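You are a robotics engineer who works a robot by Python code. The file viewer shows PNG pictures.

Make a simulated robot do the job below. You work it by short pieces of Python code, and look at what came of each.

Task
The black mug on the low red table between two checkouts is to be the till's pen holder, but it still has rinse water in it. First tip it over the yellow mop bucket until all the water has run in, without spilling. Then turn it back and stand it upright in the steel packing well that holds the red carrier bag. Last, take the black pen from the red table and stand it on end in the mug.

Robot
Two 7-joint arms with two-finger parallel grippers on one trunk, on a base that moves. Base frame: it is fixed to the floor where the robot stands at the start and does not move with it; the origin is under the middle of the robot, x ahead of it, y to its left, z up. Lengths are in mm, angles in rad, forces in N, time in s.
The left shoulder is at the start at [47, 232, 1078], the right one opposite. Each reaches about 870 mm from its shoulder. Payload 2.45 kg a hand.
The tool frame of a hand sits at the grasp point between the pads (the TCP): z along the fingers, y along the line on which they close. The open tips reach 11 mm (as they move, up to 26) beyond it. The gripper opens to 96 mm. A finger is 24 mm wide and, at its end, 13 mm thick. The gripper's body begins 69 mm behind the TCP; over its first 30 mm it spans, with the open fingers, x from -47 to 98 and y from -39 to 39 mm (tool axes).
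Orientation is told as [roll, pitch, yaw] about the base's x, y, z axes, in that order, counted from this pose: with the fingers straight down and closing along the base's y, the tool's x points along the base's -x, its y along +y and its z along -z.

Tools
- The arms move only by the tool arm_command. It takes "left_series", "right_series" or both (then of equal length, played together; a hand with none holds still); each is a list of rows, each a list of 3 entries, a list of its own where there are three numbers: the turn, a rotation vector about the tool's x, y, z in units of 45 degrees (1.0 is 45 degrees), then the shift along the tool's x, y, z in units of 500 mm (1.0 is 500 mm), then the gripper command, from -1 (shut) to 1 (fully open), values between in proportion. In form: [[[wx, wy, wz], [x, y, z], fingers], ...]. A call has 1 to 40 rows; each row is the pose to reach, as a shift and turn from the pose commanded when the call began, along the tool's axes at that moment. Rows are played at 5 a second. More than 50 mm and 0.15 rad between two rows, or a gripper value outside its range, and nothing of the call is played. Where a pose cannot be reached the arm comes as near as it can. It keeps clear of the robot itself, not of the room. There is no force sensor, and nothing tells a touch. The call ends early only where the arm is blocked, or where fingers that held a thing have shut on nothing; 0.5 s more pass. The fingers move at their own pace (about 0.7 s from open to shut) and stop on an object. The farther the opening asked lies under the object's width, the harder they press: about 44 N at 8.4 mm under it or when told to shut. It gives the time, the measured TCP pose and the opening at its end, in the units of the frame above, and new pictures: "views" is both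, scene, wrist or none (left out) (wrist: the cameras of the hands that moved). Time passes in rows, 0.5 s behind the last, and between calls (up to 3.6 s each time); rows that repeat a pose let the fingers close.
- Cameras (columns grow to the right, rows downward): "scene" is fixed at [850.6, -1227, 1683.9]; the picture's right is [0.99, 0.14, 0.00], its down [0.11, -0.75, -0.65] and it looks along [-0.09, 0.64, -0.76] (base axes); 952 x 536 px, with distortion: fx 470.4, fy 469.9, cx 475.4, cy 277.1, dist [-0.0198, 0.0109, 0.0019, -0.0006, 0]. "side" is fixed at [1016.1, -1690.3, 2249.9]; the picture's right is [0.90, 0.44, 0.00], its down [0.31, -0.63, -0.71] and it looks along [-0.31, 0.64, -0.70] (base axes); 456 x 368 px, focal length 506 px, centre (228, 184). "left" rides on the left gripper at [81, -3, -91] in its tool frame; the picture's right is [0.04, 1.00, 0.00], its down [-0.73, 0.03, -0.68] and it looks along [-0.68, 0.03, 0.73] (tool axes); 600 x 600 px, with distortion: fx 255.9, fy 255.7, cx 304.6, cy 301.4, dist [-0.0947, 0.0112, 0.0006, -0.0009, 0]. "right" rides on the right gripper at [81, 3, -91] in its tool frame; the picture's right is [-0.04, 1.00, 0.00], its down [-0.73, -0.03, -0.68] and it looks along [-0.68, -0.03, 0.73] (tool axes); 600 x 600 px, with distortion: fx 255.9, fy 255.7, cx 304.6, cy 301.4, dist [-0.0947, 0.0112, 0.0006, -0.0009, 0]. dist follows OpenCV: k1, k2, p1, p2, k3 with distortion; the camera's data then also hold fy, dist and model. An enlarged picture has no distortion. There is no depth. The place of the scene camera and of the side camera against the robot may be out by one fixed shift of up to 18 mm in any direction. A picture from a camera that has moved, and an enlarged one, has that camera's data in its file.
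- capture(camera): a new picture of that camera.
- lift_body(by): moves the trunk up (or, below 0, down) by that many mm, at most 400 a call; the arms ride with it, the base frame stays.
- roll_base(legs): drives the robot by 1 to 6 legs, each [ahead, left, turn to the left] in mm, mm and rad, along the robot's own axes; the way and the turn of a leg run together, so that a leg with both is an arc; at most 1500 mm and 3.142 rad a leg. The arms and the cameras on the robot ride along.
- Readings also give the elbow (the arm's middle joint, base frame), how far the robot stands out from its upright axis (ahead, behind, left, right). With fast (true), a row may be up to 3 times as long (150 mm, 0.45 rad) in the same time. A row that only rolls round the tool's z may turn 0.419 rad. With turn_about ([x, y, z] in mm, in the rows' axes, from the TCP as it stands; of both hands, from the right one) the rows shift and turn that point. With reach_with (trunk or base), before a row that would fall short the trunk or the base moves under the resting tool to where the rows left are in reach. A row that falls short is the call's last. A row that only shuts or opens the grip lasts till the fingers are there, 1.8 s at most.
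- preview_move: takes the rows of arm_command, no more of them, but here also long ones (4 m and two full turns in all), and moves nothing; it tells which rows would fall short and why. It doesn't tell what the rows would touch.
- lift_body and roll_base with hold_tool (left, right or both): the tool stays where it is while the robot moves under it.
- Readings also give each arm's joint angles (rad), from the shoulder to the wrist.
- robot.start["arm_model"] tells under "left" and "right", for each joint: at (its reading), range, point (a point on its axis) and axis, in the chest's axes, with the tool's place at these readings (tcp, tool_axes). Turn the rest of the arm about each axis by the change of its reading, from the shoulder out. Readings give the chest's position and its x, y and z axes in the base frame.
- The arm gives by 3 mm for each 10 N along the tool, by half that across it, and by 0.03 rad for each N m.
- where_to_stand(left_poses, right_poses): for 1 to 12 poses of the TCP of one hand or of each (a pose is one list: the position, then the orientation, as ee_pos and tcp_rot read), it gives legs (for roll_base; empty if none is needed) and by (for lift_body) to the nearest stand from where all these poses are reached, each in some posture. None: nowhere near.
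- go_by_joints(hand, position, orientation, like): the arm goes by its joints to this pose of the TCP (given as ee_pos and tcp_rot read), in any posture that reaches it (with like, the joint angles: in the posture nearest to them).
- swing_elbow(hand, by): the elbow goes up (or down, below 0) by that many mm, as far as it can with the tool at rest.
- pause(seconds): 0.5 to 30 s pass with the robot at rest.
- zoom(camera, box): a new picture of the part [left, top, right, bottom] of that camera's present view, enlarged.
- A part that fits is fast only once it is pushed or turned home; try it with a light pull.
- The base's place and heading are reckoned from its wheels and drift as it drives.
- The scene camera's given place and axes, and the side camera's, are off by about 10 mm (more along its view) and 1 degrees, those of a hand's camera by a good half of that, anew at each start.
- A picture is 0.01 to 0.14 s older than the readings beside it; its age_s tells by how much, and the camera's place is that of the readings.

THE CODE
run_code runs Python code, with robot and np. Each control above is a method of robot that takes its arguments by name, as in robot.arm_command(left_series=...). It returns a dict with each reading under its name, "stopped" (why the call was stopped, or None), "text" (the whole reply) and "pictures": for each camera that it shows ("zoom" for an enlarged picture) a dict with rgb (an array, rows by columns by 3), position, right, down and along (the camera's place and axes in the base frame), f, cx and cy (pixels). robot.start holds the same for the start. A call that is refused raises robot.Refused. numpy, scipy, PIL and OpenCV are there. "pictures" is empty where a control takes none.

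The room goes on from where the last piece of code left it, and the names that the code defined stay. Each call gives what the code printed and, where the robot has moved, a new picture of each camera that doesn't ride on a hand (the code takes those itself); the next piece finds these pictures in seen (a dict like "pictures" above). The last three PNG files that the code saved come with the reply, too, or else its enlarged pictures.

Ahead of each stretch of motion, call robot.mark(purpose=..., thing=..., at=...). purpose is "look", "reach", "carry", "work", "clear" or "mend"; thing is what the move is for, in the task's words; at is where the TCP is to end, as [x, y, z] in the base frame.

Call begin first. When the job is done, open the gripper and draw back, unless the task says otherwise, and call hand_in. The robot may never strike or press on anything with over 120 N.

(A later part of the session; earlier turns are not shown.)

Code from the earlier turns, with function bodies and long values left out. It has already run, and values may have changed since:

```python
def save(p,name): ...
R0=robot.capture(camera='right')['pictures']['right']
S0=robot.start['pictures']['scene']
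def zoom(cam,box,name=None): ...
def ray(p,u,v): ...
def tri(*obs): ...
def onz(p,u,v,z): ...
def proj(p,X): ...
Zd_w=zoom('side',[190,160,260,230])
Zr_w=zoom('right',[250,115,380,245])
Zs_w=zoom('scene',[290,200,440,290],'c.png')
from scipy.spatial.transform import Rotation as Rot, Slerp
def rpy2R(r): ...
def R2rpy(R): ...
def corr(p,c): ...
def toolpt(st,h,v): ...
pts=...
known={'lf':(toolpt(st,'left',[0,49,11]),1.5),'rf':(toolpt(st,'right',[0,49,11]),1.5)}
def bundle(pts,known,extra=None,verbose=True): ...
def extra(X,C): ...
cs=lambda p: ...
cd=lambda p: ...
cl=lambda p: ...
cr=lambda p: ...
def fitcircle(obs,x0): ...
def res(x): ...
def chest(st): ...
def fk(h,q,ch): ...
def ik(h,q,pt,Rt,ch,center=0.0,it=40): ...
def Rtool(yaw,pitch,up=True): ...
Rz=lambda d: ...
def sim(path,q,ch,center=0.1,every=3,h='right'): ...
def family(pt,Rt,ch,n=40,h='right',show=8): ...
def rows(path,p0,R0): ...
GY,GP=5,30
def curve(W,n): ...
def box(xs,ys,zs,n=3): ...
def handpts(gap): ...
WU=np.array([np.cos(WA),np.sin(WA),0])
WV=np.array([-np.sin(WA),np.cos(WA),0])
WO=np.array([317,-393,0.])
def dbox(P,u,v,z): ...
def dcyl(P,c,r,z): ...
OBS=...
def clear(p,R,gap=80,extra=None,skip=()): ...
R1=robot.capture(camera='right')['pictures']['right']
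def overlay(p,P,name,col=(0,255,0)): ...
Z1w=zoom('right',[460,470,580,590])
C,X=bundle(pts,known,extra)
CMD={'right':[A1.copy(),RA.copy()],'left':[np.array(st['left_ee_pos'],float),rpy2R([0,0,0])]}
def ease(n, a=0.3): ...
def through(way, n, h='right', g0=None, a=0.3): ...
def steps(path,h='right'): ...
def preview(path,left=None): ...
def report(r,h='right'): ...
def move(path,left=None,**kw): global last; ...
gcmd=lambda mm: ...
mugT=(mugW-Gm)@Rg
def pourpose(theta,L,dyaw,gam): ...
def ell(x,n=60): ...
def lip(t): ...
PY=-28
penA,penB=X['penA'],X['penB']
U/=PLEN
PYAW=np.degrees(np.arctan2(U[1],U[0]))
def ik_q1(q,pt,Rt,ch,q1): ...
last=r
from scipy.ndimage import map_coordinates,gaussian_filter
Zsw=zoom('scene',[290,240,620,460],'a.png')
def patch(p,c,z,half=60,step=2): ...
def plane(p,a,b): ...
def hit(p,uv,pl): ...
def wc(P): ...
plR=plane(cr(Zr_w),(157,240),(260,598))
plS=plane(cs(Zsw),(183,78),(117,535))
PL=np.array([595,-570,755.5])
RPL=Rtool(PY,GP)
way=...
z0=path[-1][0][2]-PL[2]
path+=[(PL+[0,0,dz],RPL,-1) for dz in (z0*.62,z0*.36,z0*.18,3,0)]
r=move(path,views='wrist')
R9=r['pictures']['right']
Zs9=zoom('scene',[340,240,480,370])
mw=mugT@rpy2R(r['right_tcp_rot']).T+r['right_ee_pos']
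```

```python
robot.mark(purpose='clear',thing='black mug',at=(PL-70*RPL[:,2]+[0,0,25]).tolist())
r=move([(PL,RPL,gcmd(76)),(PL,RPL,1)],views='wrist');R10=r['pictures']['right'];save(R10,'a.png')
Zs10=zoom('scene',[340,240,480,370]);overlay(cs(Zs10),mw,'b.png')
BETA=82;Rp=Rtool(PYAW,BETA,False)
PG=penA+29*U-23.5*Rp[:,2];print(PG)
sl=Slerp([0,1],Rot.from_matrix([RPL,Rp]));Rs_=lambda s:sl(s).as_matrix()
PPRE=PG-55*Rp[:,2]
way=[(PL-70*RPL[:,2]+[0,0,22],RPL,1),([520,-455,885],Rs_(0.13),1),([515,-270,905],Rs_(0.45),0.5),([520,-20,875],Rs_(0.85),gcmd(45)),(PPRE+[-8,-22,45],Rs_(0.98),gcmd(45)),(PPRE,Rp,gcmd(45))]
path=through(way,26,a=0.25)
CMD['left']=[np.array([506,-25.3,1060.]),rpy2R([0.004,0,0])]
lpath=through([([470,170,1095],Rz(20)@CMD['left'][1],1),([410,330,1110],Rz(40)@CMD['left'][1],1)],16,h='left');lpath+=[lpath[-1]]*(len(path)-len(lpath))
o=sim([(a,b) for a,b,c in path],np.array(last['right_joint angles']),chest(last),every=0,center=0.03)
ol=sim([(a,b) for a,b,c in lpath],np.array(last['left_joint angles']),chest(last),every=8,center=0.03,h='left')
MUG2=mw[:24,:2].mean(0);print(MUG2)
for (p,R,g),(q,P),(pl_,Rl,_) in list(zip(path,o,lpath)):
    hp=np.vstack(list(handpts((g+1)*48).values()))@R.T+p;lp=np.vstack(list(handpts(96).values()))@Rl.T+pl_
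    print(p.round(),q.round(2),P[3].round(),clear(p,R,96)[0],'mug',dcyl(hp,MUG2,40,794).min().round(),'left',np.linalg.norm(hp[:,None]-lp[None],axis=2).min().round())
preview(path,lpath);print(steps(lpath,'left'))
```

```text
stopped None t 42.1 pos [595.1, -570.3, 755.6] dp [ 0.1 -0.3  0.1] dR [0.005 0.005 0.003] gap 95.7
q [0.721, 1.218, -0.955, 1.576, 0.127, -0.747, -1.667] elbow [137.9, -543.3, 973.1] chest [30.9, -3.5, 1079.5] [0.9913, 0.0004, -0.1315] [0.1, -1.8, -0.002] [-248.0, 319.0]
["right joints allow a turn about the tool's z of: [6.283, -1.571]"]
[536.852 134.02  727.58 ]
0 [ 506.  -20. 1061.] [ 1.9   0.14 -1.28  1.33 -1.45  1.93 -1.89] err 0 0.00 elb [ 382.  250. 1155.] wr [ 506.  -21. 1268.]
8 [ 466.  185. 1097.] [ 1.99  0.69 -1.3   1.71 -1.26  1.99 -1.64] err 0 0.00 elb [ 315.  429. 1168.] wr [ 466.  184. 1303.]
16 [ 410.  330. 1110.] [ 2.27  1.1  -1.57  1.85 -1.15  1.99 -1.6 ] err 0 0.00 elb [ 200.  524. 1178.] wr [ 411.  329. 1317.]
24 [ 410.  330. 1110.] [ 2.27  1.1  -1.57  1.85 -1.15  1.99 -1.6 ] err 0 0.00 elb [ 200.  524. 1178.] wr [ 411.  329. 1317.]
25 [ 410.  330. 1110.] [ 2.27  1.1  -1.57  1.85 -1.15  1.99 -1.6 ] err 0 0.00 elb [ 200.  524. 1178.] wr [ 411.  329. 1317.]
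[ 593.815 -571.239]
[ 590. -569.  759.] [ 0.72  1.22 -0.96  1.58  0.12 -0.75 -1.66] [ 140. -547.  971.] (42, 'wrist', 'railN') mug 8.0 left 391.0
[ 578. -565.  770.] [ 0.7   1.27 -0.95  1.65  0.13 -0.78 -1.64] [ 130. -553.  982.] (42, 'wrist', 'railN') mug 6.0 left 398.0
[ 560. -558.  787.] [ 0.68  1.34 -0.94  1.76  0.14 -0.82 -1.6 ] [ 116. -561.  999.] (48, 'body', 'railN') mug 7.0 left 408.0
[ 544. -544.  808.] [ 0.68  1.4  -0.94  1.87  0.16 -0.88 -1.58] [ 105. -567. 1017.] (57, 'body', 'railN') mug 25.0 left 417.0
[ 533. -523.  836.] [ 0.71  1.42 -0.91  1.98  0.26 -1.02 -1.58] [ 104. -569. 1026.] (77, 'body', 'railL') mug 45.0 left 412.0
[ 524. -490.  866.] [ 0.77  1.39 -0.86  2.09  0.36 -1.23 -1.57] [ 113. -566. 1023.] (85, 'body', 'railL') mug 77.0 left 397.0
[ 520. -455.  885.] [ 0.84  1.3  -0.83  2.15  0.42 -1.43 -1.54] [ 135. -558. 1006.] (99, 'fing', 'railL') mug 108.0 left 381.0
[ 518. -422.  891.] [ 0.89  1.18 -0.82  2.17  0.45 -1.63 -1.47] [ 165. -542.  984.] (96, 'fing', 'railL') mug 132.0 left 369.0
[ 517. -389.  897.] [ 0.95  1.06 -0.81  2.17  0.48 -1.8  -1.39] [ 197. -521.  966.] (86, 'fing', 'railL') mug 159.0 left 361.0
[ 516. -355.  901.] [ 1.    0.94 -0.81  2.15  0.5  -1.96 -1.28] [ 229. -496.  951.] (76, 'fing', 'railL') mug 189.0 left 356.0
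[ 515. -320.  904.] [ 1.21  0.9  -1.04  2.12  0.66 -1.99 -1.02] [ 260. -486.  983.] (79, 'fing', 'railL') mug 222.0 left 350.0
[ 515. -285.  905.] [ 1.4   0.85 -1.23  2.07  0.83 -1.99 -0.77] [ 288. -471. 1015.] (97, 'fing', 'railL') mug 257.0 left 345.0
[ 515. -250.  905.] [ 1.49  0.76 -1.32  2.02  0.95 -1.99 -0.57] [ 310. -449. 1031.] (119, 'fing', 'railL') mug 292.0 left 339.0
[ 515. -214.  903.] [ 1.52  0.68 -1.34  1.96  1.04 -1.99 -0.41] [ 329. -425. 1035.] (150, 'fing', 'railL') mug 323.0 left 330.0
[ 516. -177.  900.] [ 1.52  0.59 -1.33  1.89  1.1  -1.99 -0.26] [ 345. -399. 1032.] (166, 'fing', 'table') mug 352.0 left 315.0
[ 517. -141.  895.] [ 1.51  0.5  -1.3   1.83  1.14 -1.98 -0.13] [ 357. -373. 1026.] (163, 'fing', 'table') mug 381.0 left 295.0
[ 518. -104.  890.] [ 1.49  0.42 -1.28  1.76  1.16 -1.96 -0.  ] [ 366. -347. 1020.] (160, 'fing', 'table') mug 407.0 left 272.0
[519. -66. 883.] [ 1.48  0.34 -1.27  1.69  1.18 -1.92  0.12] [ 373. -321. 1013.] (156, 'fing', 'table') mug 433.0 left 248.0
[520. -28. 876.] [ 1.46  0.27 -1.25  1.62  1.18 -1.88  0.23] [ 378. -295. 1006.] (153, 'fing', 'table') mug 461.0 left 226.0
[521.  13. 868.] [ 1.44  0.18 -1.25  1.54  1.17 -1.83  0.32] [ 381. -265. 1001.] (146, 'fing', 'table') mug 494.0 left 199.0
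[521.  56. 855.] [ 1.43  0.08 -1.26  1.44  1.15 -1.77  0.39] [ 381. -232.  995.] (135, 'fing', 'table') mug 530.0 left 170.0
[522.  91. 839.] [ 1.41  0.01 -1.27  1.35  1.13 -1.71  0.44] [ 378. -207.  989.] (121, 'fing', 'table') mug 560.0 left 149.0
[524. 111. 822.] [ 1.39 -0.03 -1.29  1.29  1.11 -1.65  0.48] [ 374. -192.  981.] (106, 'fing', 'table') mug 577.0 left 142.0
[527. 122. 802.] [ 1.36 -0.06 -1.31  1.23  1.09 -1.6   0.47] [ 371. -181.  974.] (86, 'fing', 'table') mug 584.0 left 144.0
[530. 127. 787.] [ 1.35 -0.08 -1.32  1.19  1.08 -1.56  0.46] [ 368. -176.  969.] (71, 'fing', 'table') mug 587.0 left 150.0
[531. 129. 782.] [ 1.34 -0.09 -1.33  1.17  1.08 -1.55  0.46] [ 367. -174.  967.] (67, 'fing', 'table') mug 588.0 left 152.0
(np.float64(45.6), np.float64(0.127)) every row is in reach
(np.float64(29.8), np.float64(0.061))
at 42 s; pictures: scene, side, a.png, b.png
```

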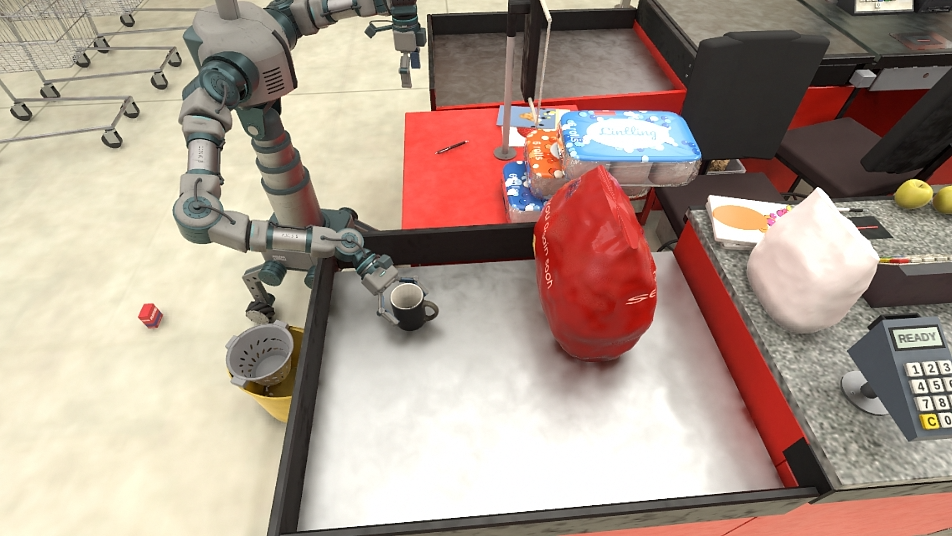

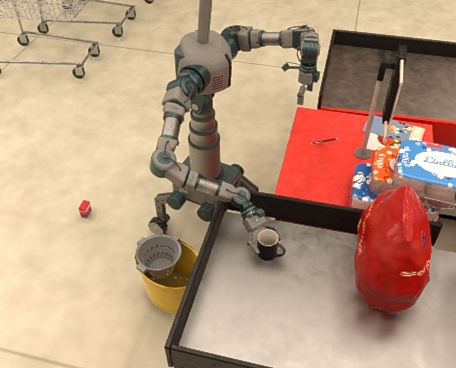

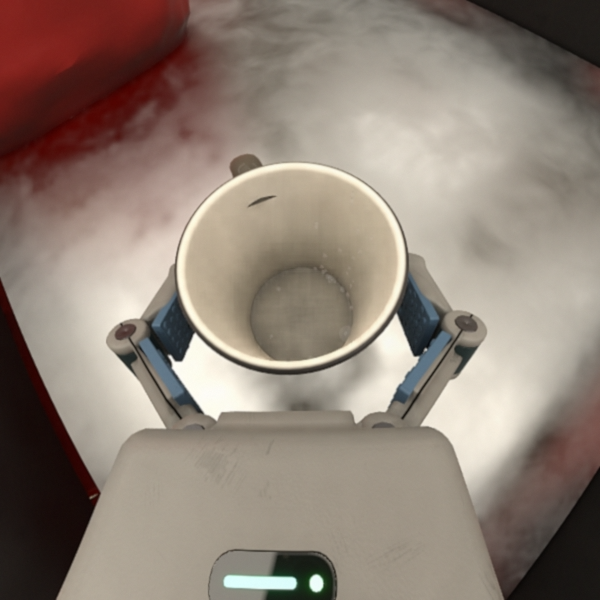

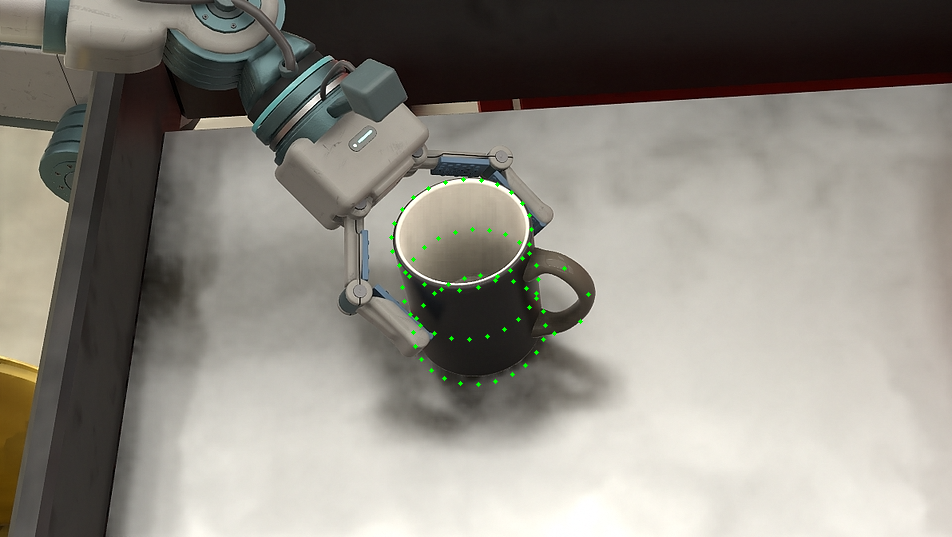

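```python
RR=lambda y,p,r_:Rtool(y,p,True)@Rz(r_)
way=[(PL-40*RPL[:,2]+[0,0,14],RPL,1),(PL-70*RPL[:,2]+[0,0,30],RPL,1),([525,-455,872],RR(-22,36,14),1),([522,-290,885],RR(-4,48,58),0.5),([522,-40,855],RR(26,69,135),gcmd(45)),(PPRE+[-6,-25,35],RR(PYAW-2,80,175),gcmd(45)),(PPRE,Rp,gcmd(45))]
path=through(way,26,a=0.25)
lpath=through([([470,180,1072],Rz(20)@CMD['left'][1],1),([415,350,1078],Rz(40)@CMD['left'][1],1)],16,h='left');lpath+=[lpath[-1]]*(len(path)-len(lpath))
o=sim([(a,b) for a,b,c in path],np.array(last['right_joint angles']),chest(last),every=0,center=0.03)
T=[]
for (p,R,g),(q,P),(pl_,Rl,_) in list(zip(path,o,lpath)):
    hp=np.vstack(list(handpts((g+1)*48).values()))@R.T+p;lp=np.vstack(list(handpts(96).values()))@Rl.T+pl_
    fa=np.linspace(P[3],P[5],12)
    T.append([q[5],clear(p,R,96)[0][0],dcyl(hp,MUG2,40,794).min(),np.linalg.norm(hp[:,None]-lp[None],axis=2).min(),min(OBS['railN'](fa).min(),OBS['railL'](fa).min())-55])
T=np.array(T);print(T.min(0),steps(path))
txt=robot.preview_move(right_series=rows(path,*CMD['right']),left_series=rows(lpath,*CMD['left']))['text'];print(txt)
assert 'every row is in reach' in txt and T[:,1].min()>35 and T[:,2].min()>5 and T[:,3].min()>100 and T[:,4].min()>35 and steps(path)[0]<50 and steps(path)[1]<0.15
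robot.mark(purpose='reach',thing='black pen',at=PG.tolist())
r=move(path,lpath,views='wrist');report(r,'left');R11=r['pictures']['right'];L11=r['pictures']['left'];st11=r
overlay(cr(R11),[penA,penB,X['screw']],'a.png');overlay(cl(L11),[penA,penB,X['screw']],'b.png')
uv=proj(cr(R11),(penA+penB)/2)[0];Z11=zoom('right',[int(uv[0]-110),int(uv[1]-125),int(uv[0]+110),int(uv[1]+95)]);overlay(cr(Z11),[penA,penB],'c.png');print(proj(cr(Z11),[penA,penB]))
```

```text
[ -1.902  43.      6.38  151.621  38.042] (np.float64(47.7), np.float64(0.133))
every row is in reach
stopped None t 48.4 pos [531.1, 130.2, 782.3] dp [-0.   1.3  0.3] dR [-0.003 -0.004  0.006] gap 44.5
q [1.178, -0.136, -1.07, 1.215, 0.799, -1.714, 0.365] elbow [345.9, -159.9, 925.1] chest [31.7, 4.1, 1077.8] [0.9912, -0.0004, -0.1326] [0.1, -1.8, -0.002] [-248.0, 319.0]
["left joints allow a turn about the tool's z of: [1.222, -4.712]", "right joints allow a turn about the tool's z of: [2.793, -3.491]"]
stopped None t 48.4 pos [413.2, 351.3, 1077.5] dp [-1.8  1.3 -0.5] dR [-0.006  0.003 -0.004] gap 96.4
q [2.241, 1.169, -1.587, 1.899, -1.197, 1.95, -1.648] elbow [186.0, 535.1, 1162.2] chest [31.7, 4.1, 1077.8] [0.9912, -0.0004, -0.1326] [0.1, -1.8, -0.002] [-248.0, 319.0]
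[[288.153 129.392]
 [308.261 483.332]]
at 48 s; pictures: scene, side, a.png, b.png, c.png
```

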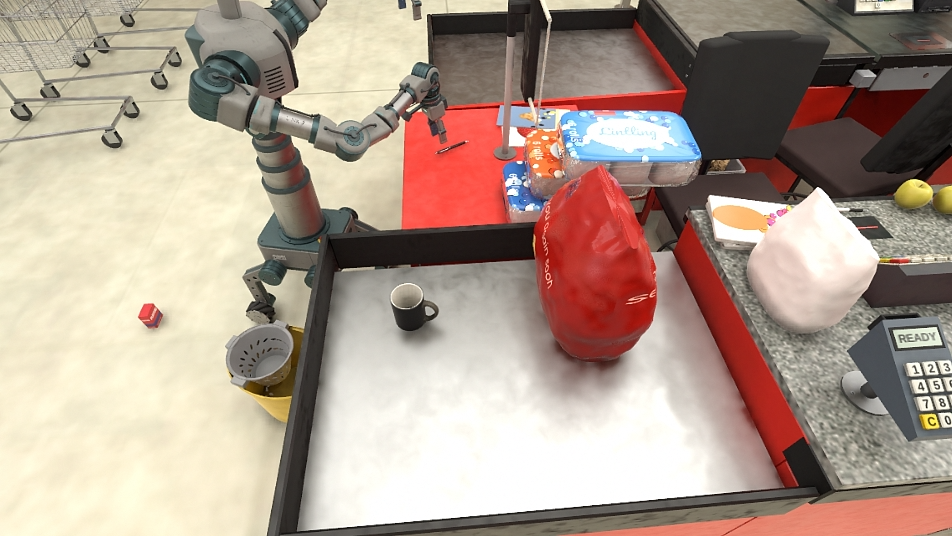

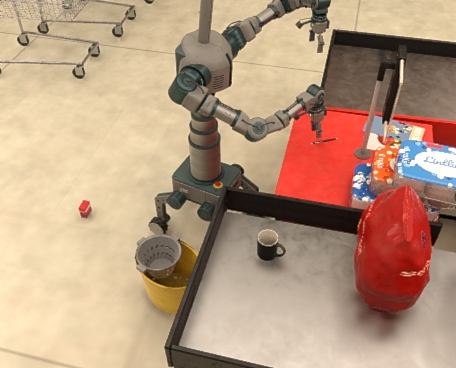

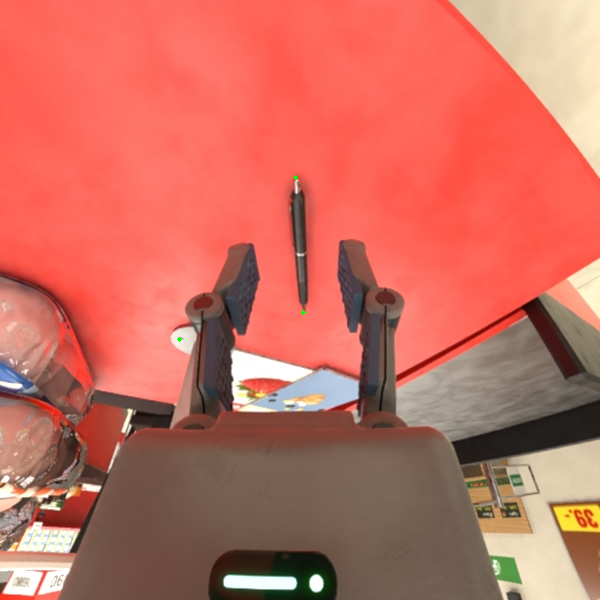

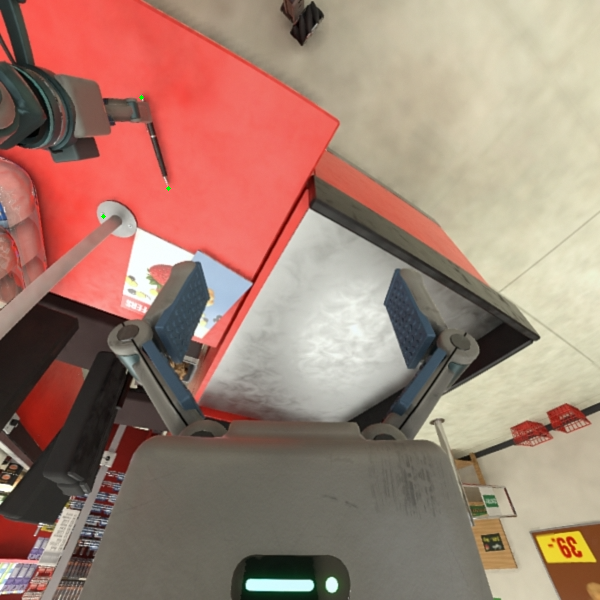

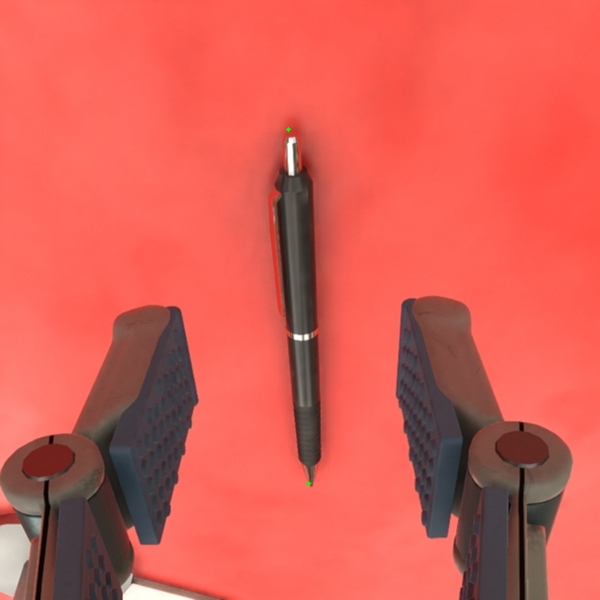

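```python
pts['penA'].append(('r',Z11,291,137));pts['penB'].append(('r',Z11,311,486))
C,X=bundle(pts,known,extra)
penA,penB=X['penA'],X['penB'];U=(penB-penA);PLEN=np.linalg.norm(U);U/=PLEN;print(PLEN,np.degrees(np.arctan2(U[1],U[0])))
def intool(p,s_,uv,y,h='right'):
    Rt=rpy2R(s_[h+'_tcp_rot']);t=np.array(s_[h+'_ee_pos']);P=hit(p,uv,(Rt[:,1],Rt[:,1]@t+y));return Rt.T@(P-t)
def intoolx(p,s_,uv,x,h='right'):
    Rt=rpy2R(s_[h+'_tcp_rot']);t=np.array(s_[h+'_ee_pos']);P=hit(p,uv,(Rt[:,0],Rt[:,0]@t+x));return Rt.T@(P-t)
print(intoolx(cr(Z11),st11,(180,308),12),intoolx(cr(Z11),st11,(199,402),-12),intoolx(cr(Z11),st11,(402,299),12),intoolx(cr(Z11),st11,(395,395),-12))
print('pen dia',np.linalg.norm(onz(cr(Z11),286,334,705)-onz(cr(Z11),319,332,705)),'clip',np.linalg.norm(onz(cr(Z11),271,240,705)-onz(cr(Z11),316,238,705)))
```

```text
s [ 5.048  3.65  13.942 -0.005 -0.002  0.002]
d [-3.729  7.568  1.667  0.006 -0.014 -0.003]
l [ 6.857 -1.246 -5.758 -0.006  0.    -0.001]
r [ 4.764  3.34  -0.58  -0.003  0.003 -0.003]
penA [517.9 118.1 704.5] [0.6, 0.5, 0.6, 1.0, 0.3, 0.7]
penB [623.7 212.3 704.3] [0.7, 0.3, 0.4, 0.4, 0.9, 0.9]
mark [ 651.7 -137.9  781. ] [1.2, 1.6, 1.1, 3.5]
screw [763.  129.4 706.1] [0.6, 0.9, 0.6, 0.4, 1.4]
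mag [709.1 319.5 706.8] [0.7, 2.0, 0.9, 0.4, 1.9]
tabL [352.6 371.9 699.3] [0.1, 0.8, 1.0]
tabR [ 514.2 -338.7  699.8] [0.4, 0.6]
estop [103.3 -55.9 404.6] [0.3, 0.6]
bs1 [113.3 -98.9 396.2] [0.0, 0.1]
bs2 [124.   76.3 418.5] [0.0, 0.0]
w1 [ 322.1 -393.   786.9] [1.1, 0.3, 0.9]
w2 [ 333.4 -391.5  788.3] [0.8, 0.8, 0.7]
lf [ 505.9   24.  1050.1] [0.6, 0.8]
rf [ 327.9 -356.9 1086.5] [0.7, 0.5]
g1 [12.3 48.7 11. ] []
g2 [-31.4   4.6  -0. ] []
rf2 [ 517.8 -131.3  903.4] [0.1]
141.73233325350967 41.697859125515954
[ 12.    -22.259  24.541] [-12.    -22.058  24.228] [12.    22.797 25.185] [-12.     22.526  24.653]
pen dia 10.343512468760792 clip 12.310311612282469
at 48 s; pictures: none, as the robot has not moved
```

```python
PG=penA+29*U-23.5*Rp[:,2]-0.9*Rp[:,1];PG[2]=727.9;print(PG)
path=through([(PG,Rp,gcmd(32))],6,g0=gcmd(45),a=0.45)
path+=[(PG,Rp,gcmd(18)),(PG,Rp,gcmd(8)),(PG,Rp,-1)]
robot.mark(purpose='reach',thing='black pen',at=PG.tolist())
r=move(path,views='wrist');R12=r['pictures']['right'];st12=r
Z12=zoom('right',[200,170,400,370],'a.png');Zs12=zoom('scene',[400,105,500,175],'b.png');Zl12=zoom('left',[90,60,230,200],'c.png')
```

```text
[537.681 134.509 727.9  ]
stopped None t 51.4 pos [538.6, 133.8, 727.2] dp [ 0.9 -0.7 -0.7] dR [-0.003 -0.    -0.004] gap 12.5
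q [1.126, -0.164, -1.101, 1.084, 0.754, -1.593, 0.314] elbow [334.5, -148.7, 908.4] chest [31.8, 4.3, 1077.8] [0.9912, -0.0004, -0.1327] [0.1, -1.8, -0.002] [-248.0, 319.0]
["right joints allow a turn about the tool's z of: [2.793, -3.491]"]
at 51 s; pictures: scene, side, a.png, b.png, c.png
```

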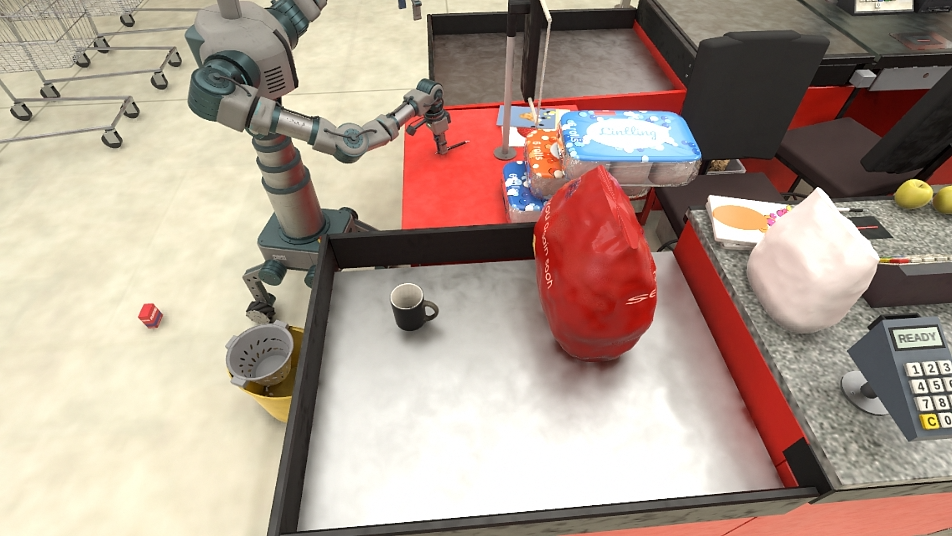

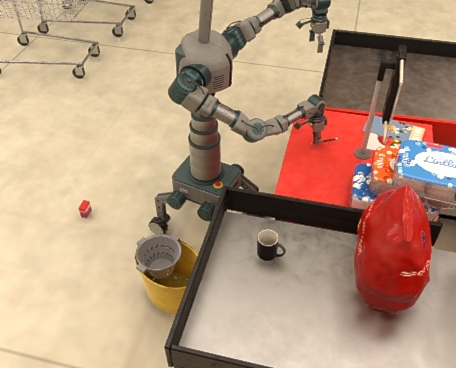

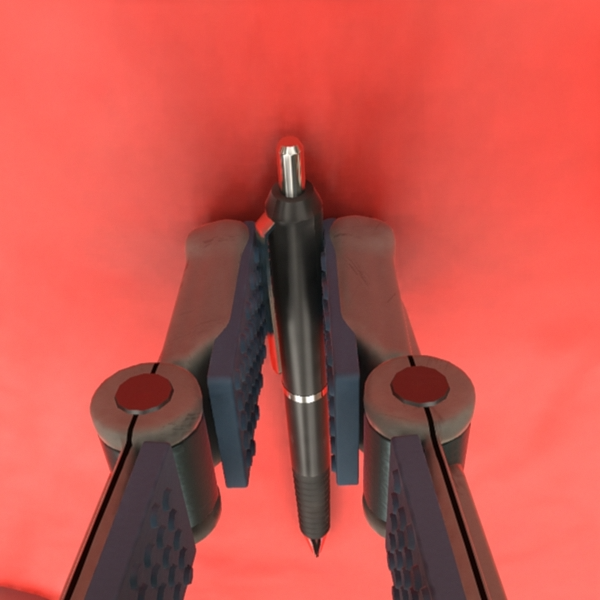

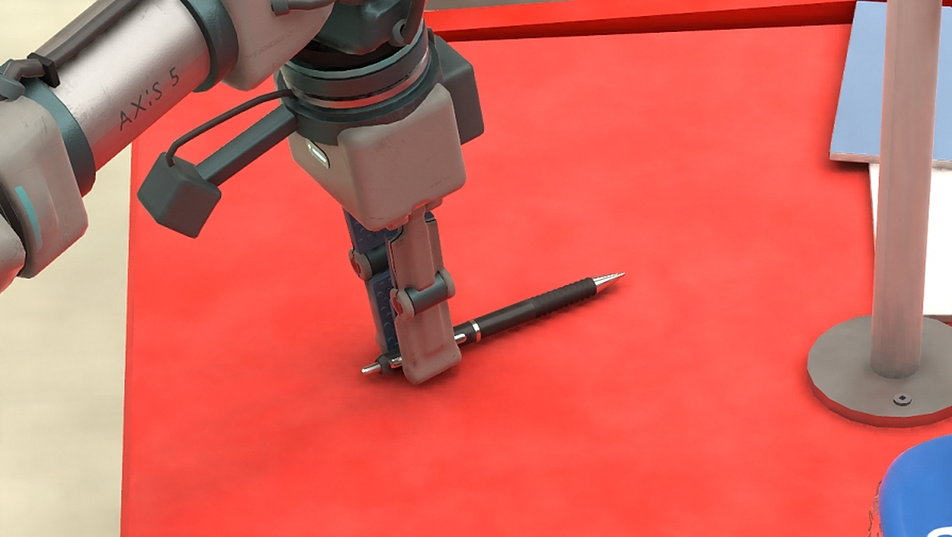

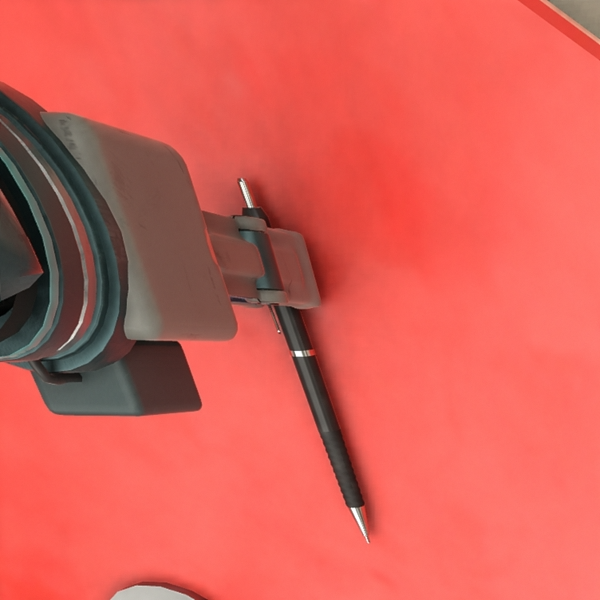

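```python
Rt=rpy2R(st12['right_tcp_rot']);tp=np.array(st12['right_ee_pos'])
a_=tri((cr(Z12),290,145),(cs(Zs12),362,370),(cl(Zl12),241,179));b_=tri((cr(Z12),317,560),(cs(Zs12),625,273),(cl(Zl12),369,544));print(a_,b_)
aT=Rt.T@(a_[0]-tp);bT=Rt.T@(b_[0]-tp);print(aT,bT)
Zs13=zoom('scene',[360,260,470,350]);Zd13=zoom('side',[235,215,300,275])
overlay(cs(Zs13),mw[48:72],'b.png');overlay(cd(Zd13),mw[48:72],'c.png')
robot.mark(purpose='carry',thing='black pen to the mug',at=[600,-575,830])
LIFT=PG+[-4,-4,50]
r=move(through([(LIFT,Rp,-1)],5,a=0.45));st13=r
Z13=zoom('right',[200,170,400,370],'a.png')
```

```text
(array([516.575, 116.665, 705.996]), [0.9, 1.7, 2.5]) (array([623.234, 210.367, 705.389]), [1.4, 1.6, 2.3])
[30.502  1.787 17.167] [-110.036    1.375   37.299]
stopped None t 52.7 pos [534.9, 129.6, 779.1] dp [ 1.2 -0.9  1.2] dR [-0.004 -0.001 -0.004] gap 12.5
q [1.175, -0.148, -1.058, 1.182, 0.785, -1.709, 0.351] elbow [345.6, -155.5, 922.6] chest [31.7, 4.3, 1077.8] [0.9912, -0.0004, -0.1326] [0.1, -1.8, -0.002] [-248.0, 319.0]
["right joints allow a turn about the tool's z of: [2.793, -3.491]"]
at 53 s; pictures: scene, side, b.png, c.png, a.png
```

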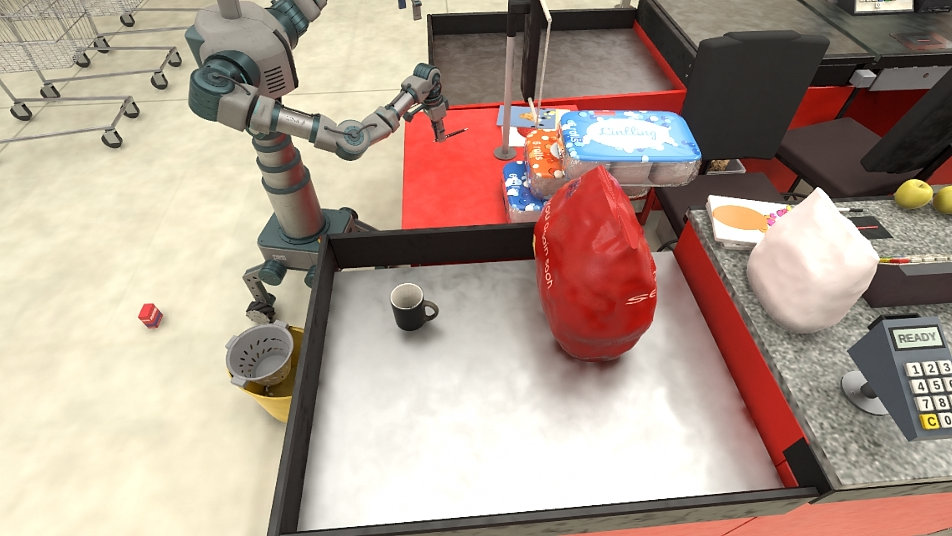

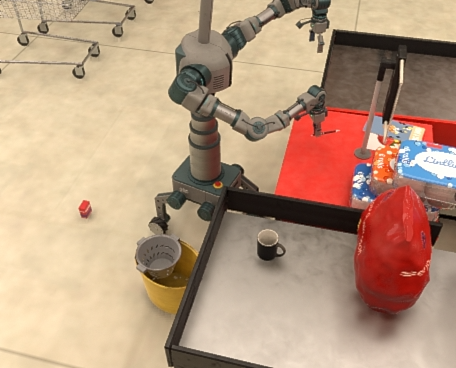

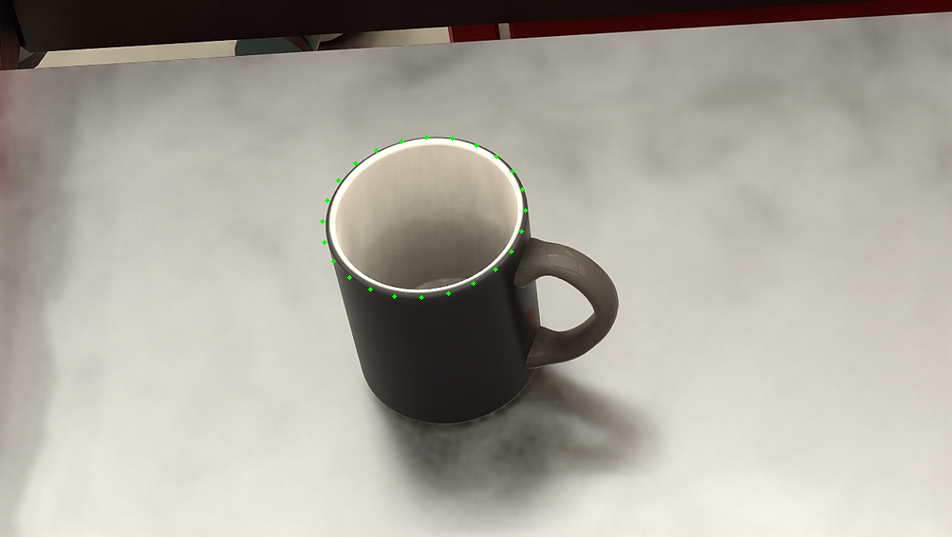

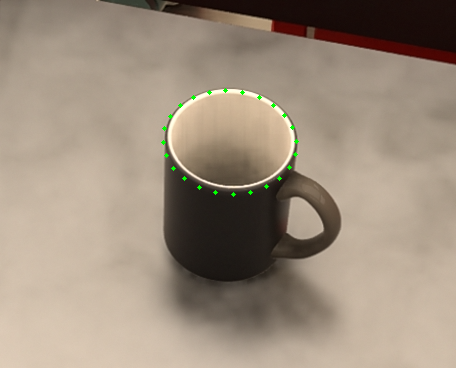

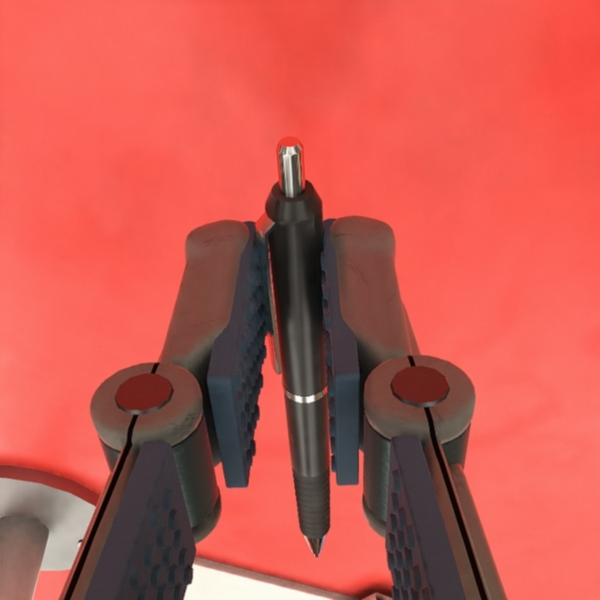

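```python
MUG2=np.array([594.6,-571.2])
fl=fitcircle([(cr(R10),[(251,314),(265,280),(301,266),(335,278),(353,312),(345,342),(260,345)]),(cs(Zs13),[(420,286),(447,278),(468,279)])],[594,-571,706,33]);print('inner floor',fl)
RI=Rtool(PY,24);fw=np.array([np.cos(np.radians(PY)),np.sin(np.radians(PY)),0])
TIP=np.array([*MUG2,707.5])-3*fw
INS=TIP-RI@bT;OVER=INS+[0,0,108]+8*fw;print(INS,OVER)
way=[([532,95,845],RR(PYAW-4,78,170),-1),([535,-50,905],RR(24,63,125),-1),([548,-290,950],RR(-6,40,50),-1),([580,-490,962],RR(-24,26,6),-1),(OVER+[-2,8,14],RI,-1),(OVER,RI,-1)]
path=through(way,26,a=0.25)
penT=np.linspace(aT,bT,12)
o=sim([(a,b) for a,b,c in path],np.array(last['right_joint angles']),chest(last),every=0,center=0.03)
for (p,R,g),(q,P) in list(zip(path,o)):
    fa=np.linspace(P[3],P[5],12)
    print(p.round(),q.round(2),P[3].round(),'tip',(p+R@bT).round(),clear(p,R,13,penT)[0],'mug',dcyl(penT@R.T+p,MUG2,40,795).min().round(),'arm',round(min(OBS['railN'](fa).min(),OBS['railL'](fa).min())-55))
preview(path)
```

```text
inner floor (array([ 595.32 , -572.186,  707.297,   33.957]), np.float64(0.5970011895494878))
[ 602.027 -573.592  823.194] [ 609.091 -577.348  931.194]
[533. 128. 784.] [ 1.18 -0.13 -1.06  1.21  0.8  -1.71  0.34] [ 347. -156.  923.] tip [617. 206. 763.] (65, 'load', 'table') mug 647.0 arm 205
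[533. 121. 801.] [ 1.2  -0.1  -1.05  1.26  0.82 -1.73  0.34] [ 351. -166.  927.] tip [615. 201. 782.] (81, 'load', 'table') mug 640.0 arm 199
[532. 110. 826.] [ 1.22 -0.06 -1.04  1.35  0.85 -1.77  0.33] [ 357. -181.  934.] tip [612. 192. 809.] (105, 'load', 'table') mug 628.0 arm 190
[532.  92. 847.] [ 1.24  0.   -1.03  1.44  0.88 -1.79  0.31] [ 362. -201.  940.] tip [608. 179. 834.] (126, 'load', 'table') mug 610.0 arm 177
[532.  68. 864.] [ 1.26  0.08 -1.04  1.55  0.9  -1.8   0.24] [ 365. -229.  946.] tip [601. 161. 853.] (139, 'load', 'pole') mug 584.0 arm 161
[533.  38. 878.] [ 1.28  0.18 -1.05  1.67  0.92 -1.79  0.14] [ 366. -263.  952.] tip [591. 137. 870.] (150, 'load', 'pole') mug 553.0 arm 144
[534.   4. 890.] [ 1.29  0.29 -1.05  1.78  0.94 -1.76  0.03] [ 361. -300.  957.] tip [581. 110. 884.] (165, 'load', 'pole') mug 520.0 arm 131
[534. -29. 900.] [ 1.29  0.41 -1.04  1.88  0.96 -1.71 -0.09] [ 352. -338.  963.] tip [571.  81. 894.] (177, 'fing', 'table') mug 487.0 arm 124
[535. -61. 908.] [ 1.3   0.51 -1.05  1.95  0.97 -1.68 -0.21] [ 341. -371.  972.] tip [562.  51. 900.] (185, 'fing', 'table') mug 456.0 arm 127
[536. -92. 916.] [ 1.33  0.59 -1.07  2.01  0.96 -1.68 -0.32] [ 333. -394.  985.] tip [555.  21. 898.] (193, 'fing', 'table') mug 426.0 arm 140
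[ 538. -123.  923.] [ 1.36  0.67 -1.09  2.05  0.94 -1.67 -0.43] [ 322. -417.  996.] tip [550. -11. 895.] (197, 'load', 'table') mug 397.0 arm 151
[ 539. -154.  930.] [ 1.38  0.75 -1.12  2.1   0.91 -1.65 -0.55] [ 307. -440. 1007.] tip [545. -44. 892.] (194, 'load', 'table') mug 370.0 arm 163
[ 541. -185.  936.] [ 1.39  0.84 -1.14  2.14  0.88 -1.61 -0.67] [ 289. -462. 1016.] tip [542. -79. 887.] (181, 'load', 'railL') mug 344.0 arm 175
[ 543. -217.  941.] [ 1.4   0.93 -1.16  2.18  0.84 -1.55 -0.8 ] [ 267. -485. 1024.] tip [ 540. -116.  883.] (166, 'fing', 'railL') mug 319.0 arm 189
[ 545. -249.  946.] [ 1.39  1.03 -1.17  2.21  0.79 -1.48 -0.93] [ 241. -506. 1031.] tip [ 539. -156.  877.] (153, 'fing', 'railL') mug 295.0 arm 204
[ 547. -283.  949.] [ 1.38  1.14 -1.18  2.23  0.74 -1.37 -1.06] [ 211. -525. 1038.] tip [ 539. -197.  872.] (142, 'fing', 'railL') mug 271.0 arm 214
[ 551. -319.  953.] [ 1.39  1.21 -1.2   2.21  0.71 -1.33 -1.2 ] [ 191. -536. 1045.] tip [ 541. -244.  865.] (119, 'load', 'railL') mug 248.0 arm 220
[ 555. -357.  956.] [ 1.39  1.27 -1.22  2.18  0.67 -1.29 -1.33] [ 174. -544. 1050.] tip [ 545. -294.  859.] (82, 'load', 'railL') mug 225.0 arm 222
[ 561. -396.  959.] [ 1.39  1.32 -1.24  2.14  0.61 -1.24 -1.46] [ 157. -551. 1055.] tip [ 551. -347.  854.] (64, 'load', 'railL') mug 190.0 arm 222
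[ 569. -436.  961.] [ 1.38  1.37 -1.26  2.09  0.55 -1.16 -1.58] [ 142. -556. 1058.] tip [ 559. -401.  851.] (73, 'load', 'railL') mug 145.0 arm 219
[ 577. -475.  962.] [ 1.37  1.41 -1.27  2.02  0.49 -1.08 -1.69] [ 131. -559. 1061.] tip [ 567. -454.  848.] (111, 'load', 'railL') mug 96.0 arm 212
[ 587. -512.  961.] [ 1.36  1.42 -1.28  1.93  0.46 -1.   -1.77] [ 126. -560. 1061.] tip [ 577. -500.  846.] (148, 'load', 'counter') mug 60.0 arm 207
[ 599. -546.  955.] [ 1.35  1.41 -1.29  1.82  0.44 -0.92 -1.82] [ 129. -559. 1059.] tip [ 589. -538.  839.] (141, 'load', 'counter') mug 44.0 arm 200
[ 606. -567.  947.] [ 1.34  1.4  -1.3   1.75  0.42 -0.88 -1.84] [ 132. -558. 1056.] tip [ 596. -562.  831.] (133, 'load', 'counter') mug 36.0 arm 192
[ 609. -575.  936.] [ 1.32  1.39 -1.3   1.72  0.4  -0.84 -1.83] [ 133. -558. 1054.] tip [ 599. -571.  821.] (123, 'load', 'counter') mug 26.0 arm 182
[ 609. -577.  931.] [ 1.31  1.39 -1.3   1.71  0.39 -0.83 -1.82] [ 134. -558. 1053.] tip [ 599. -574.  815.] (117, 'load', 'counter') mug 20.0 arm 178
(np.float64(40.6), np.float64(0.134)) every row is in reach
at 53 s; pictures: scene, side
```

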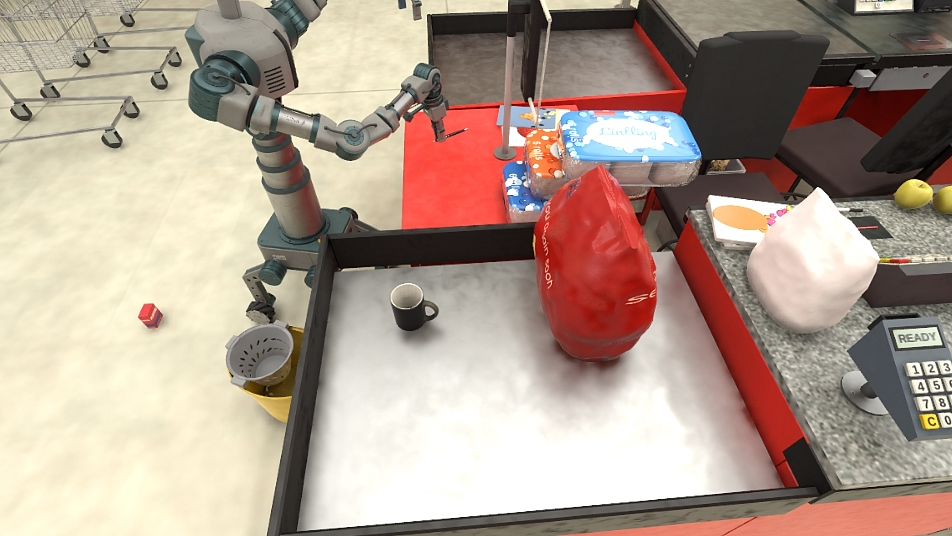

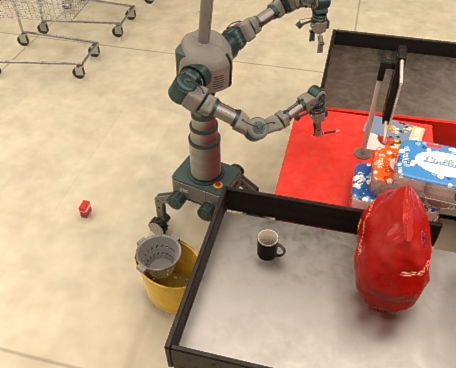

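```python
robot.mark(purpose='carry',thing='black pen to the mug',at=INS.tolist())
r=move(path,views='wrist');st14=r
Z14=zoom('right',[200,170,400,370]);Zs14=zoom('scene',[340,200,480,340])
Rt=rpy2R(r['right_tcp_rot']);tp=np.array(r['right_ee_pos'])
ring=ell([*MUG2,794.5,40,40,0],24)
overlay(cr(Z14),np.vstack([ring,tp+Rt@aT,tp+Rt@bT]),'a.png');overlay(cs(Zs14),np.vstack([ring,tp+Rt@aT,tp+Rt@bT]),'b.png')
```

```text
stopped None t 59.0 pos [607.8, -576.8, 930.5] dp [-1.3  0.5 -0.7] dR [0.004 0.001 0.002] gap 12.1
q [1.234, 1.393, -1.216, 1.744, 0.386, -0.859, -1.826] elbow [129.8, -565.4, 1048.0] chest [30.5, -1.1, 1081.9] [0.9915, 0.0001, -0.1303] [0.1, -1.8, -0.002] [-248.0, 319.0]
["right joints allow a turn about the tool's z of: [6.283, -1.222]"]
at 59 s; pictures: scene, side, a.png, b.png
```

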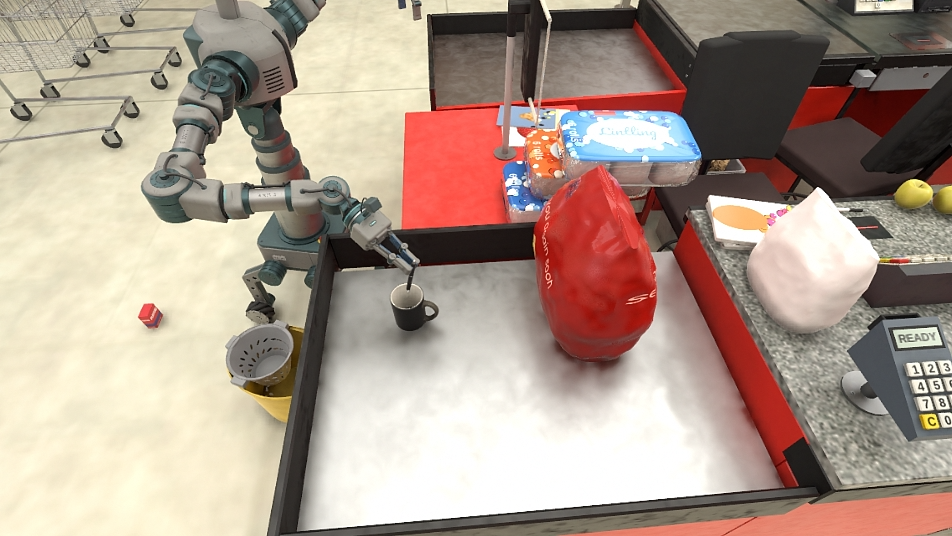

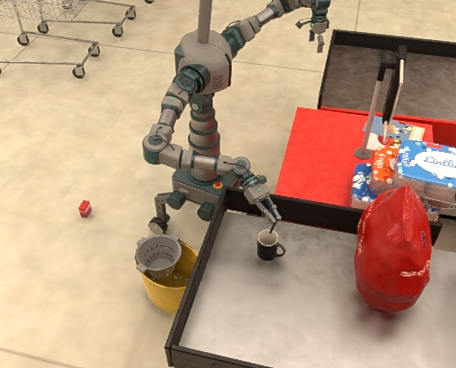

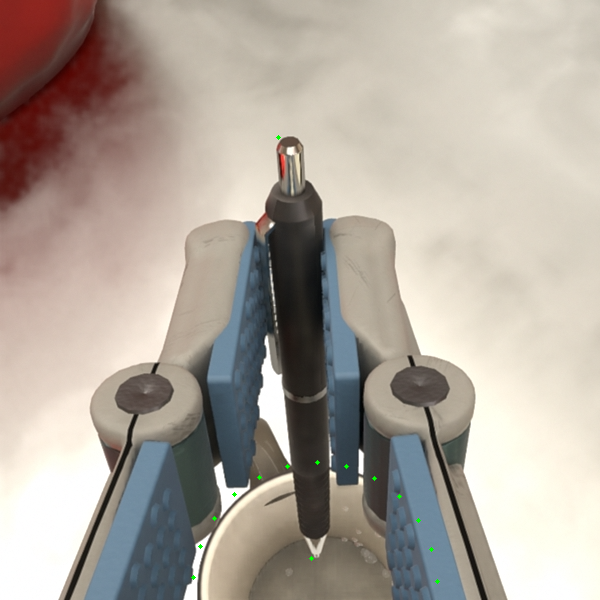

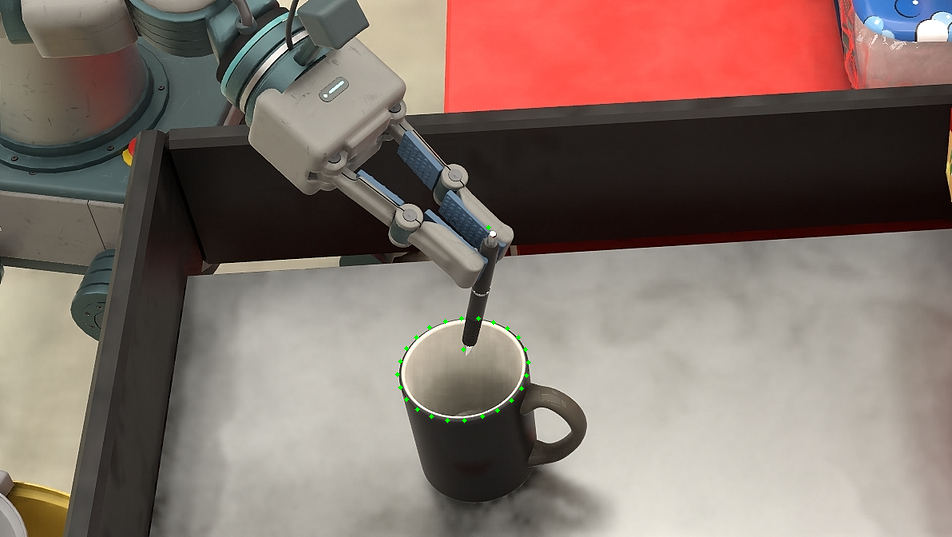

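```python
INS2=INS+[0,0,0.8]-1.0*fw
robot.mark(purpose='carry',thing='black pen into the mug',at=INS2.tolist())
path=[(INS2+(OVER-INS2)*s,RI,-1) for s in (0.95,0.82,0.65,0.47,0.31,0.18,0.09,0.03,0)]
r=move(path)
Z15=zoom('right',[180,160,420,400],'a.png');Zs15=zoom('scene',[340,220,480,350],'b.png')
```

```text
stopped None t 61.2 pos [600.7, -573.3, 824.4] dp [-0.4 -0.2  0.4] dR [0.004 0.001 0.002] gap 12.1
q [1.031, 1.326, -1.262, 1.667, 0.086, -0.778, -1.525] elbow [140.9, -557.0, 1021.5] chest [30.6, -1.1, 1081.9] [0.9915, 0.0001, -0.1304] [0.1, -1.8, -0.002] [-248.0, 319.0]
["right joints allow a turn about the tool's z of: [6.283, -1.571]"]
at 61 s; pictures: scene, side, a.png, b.png
```

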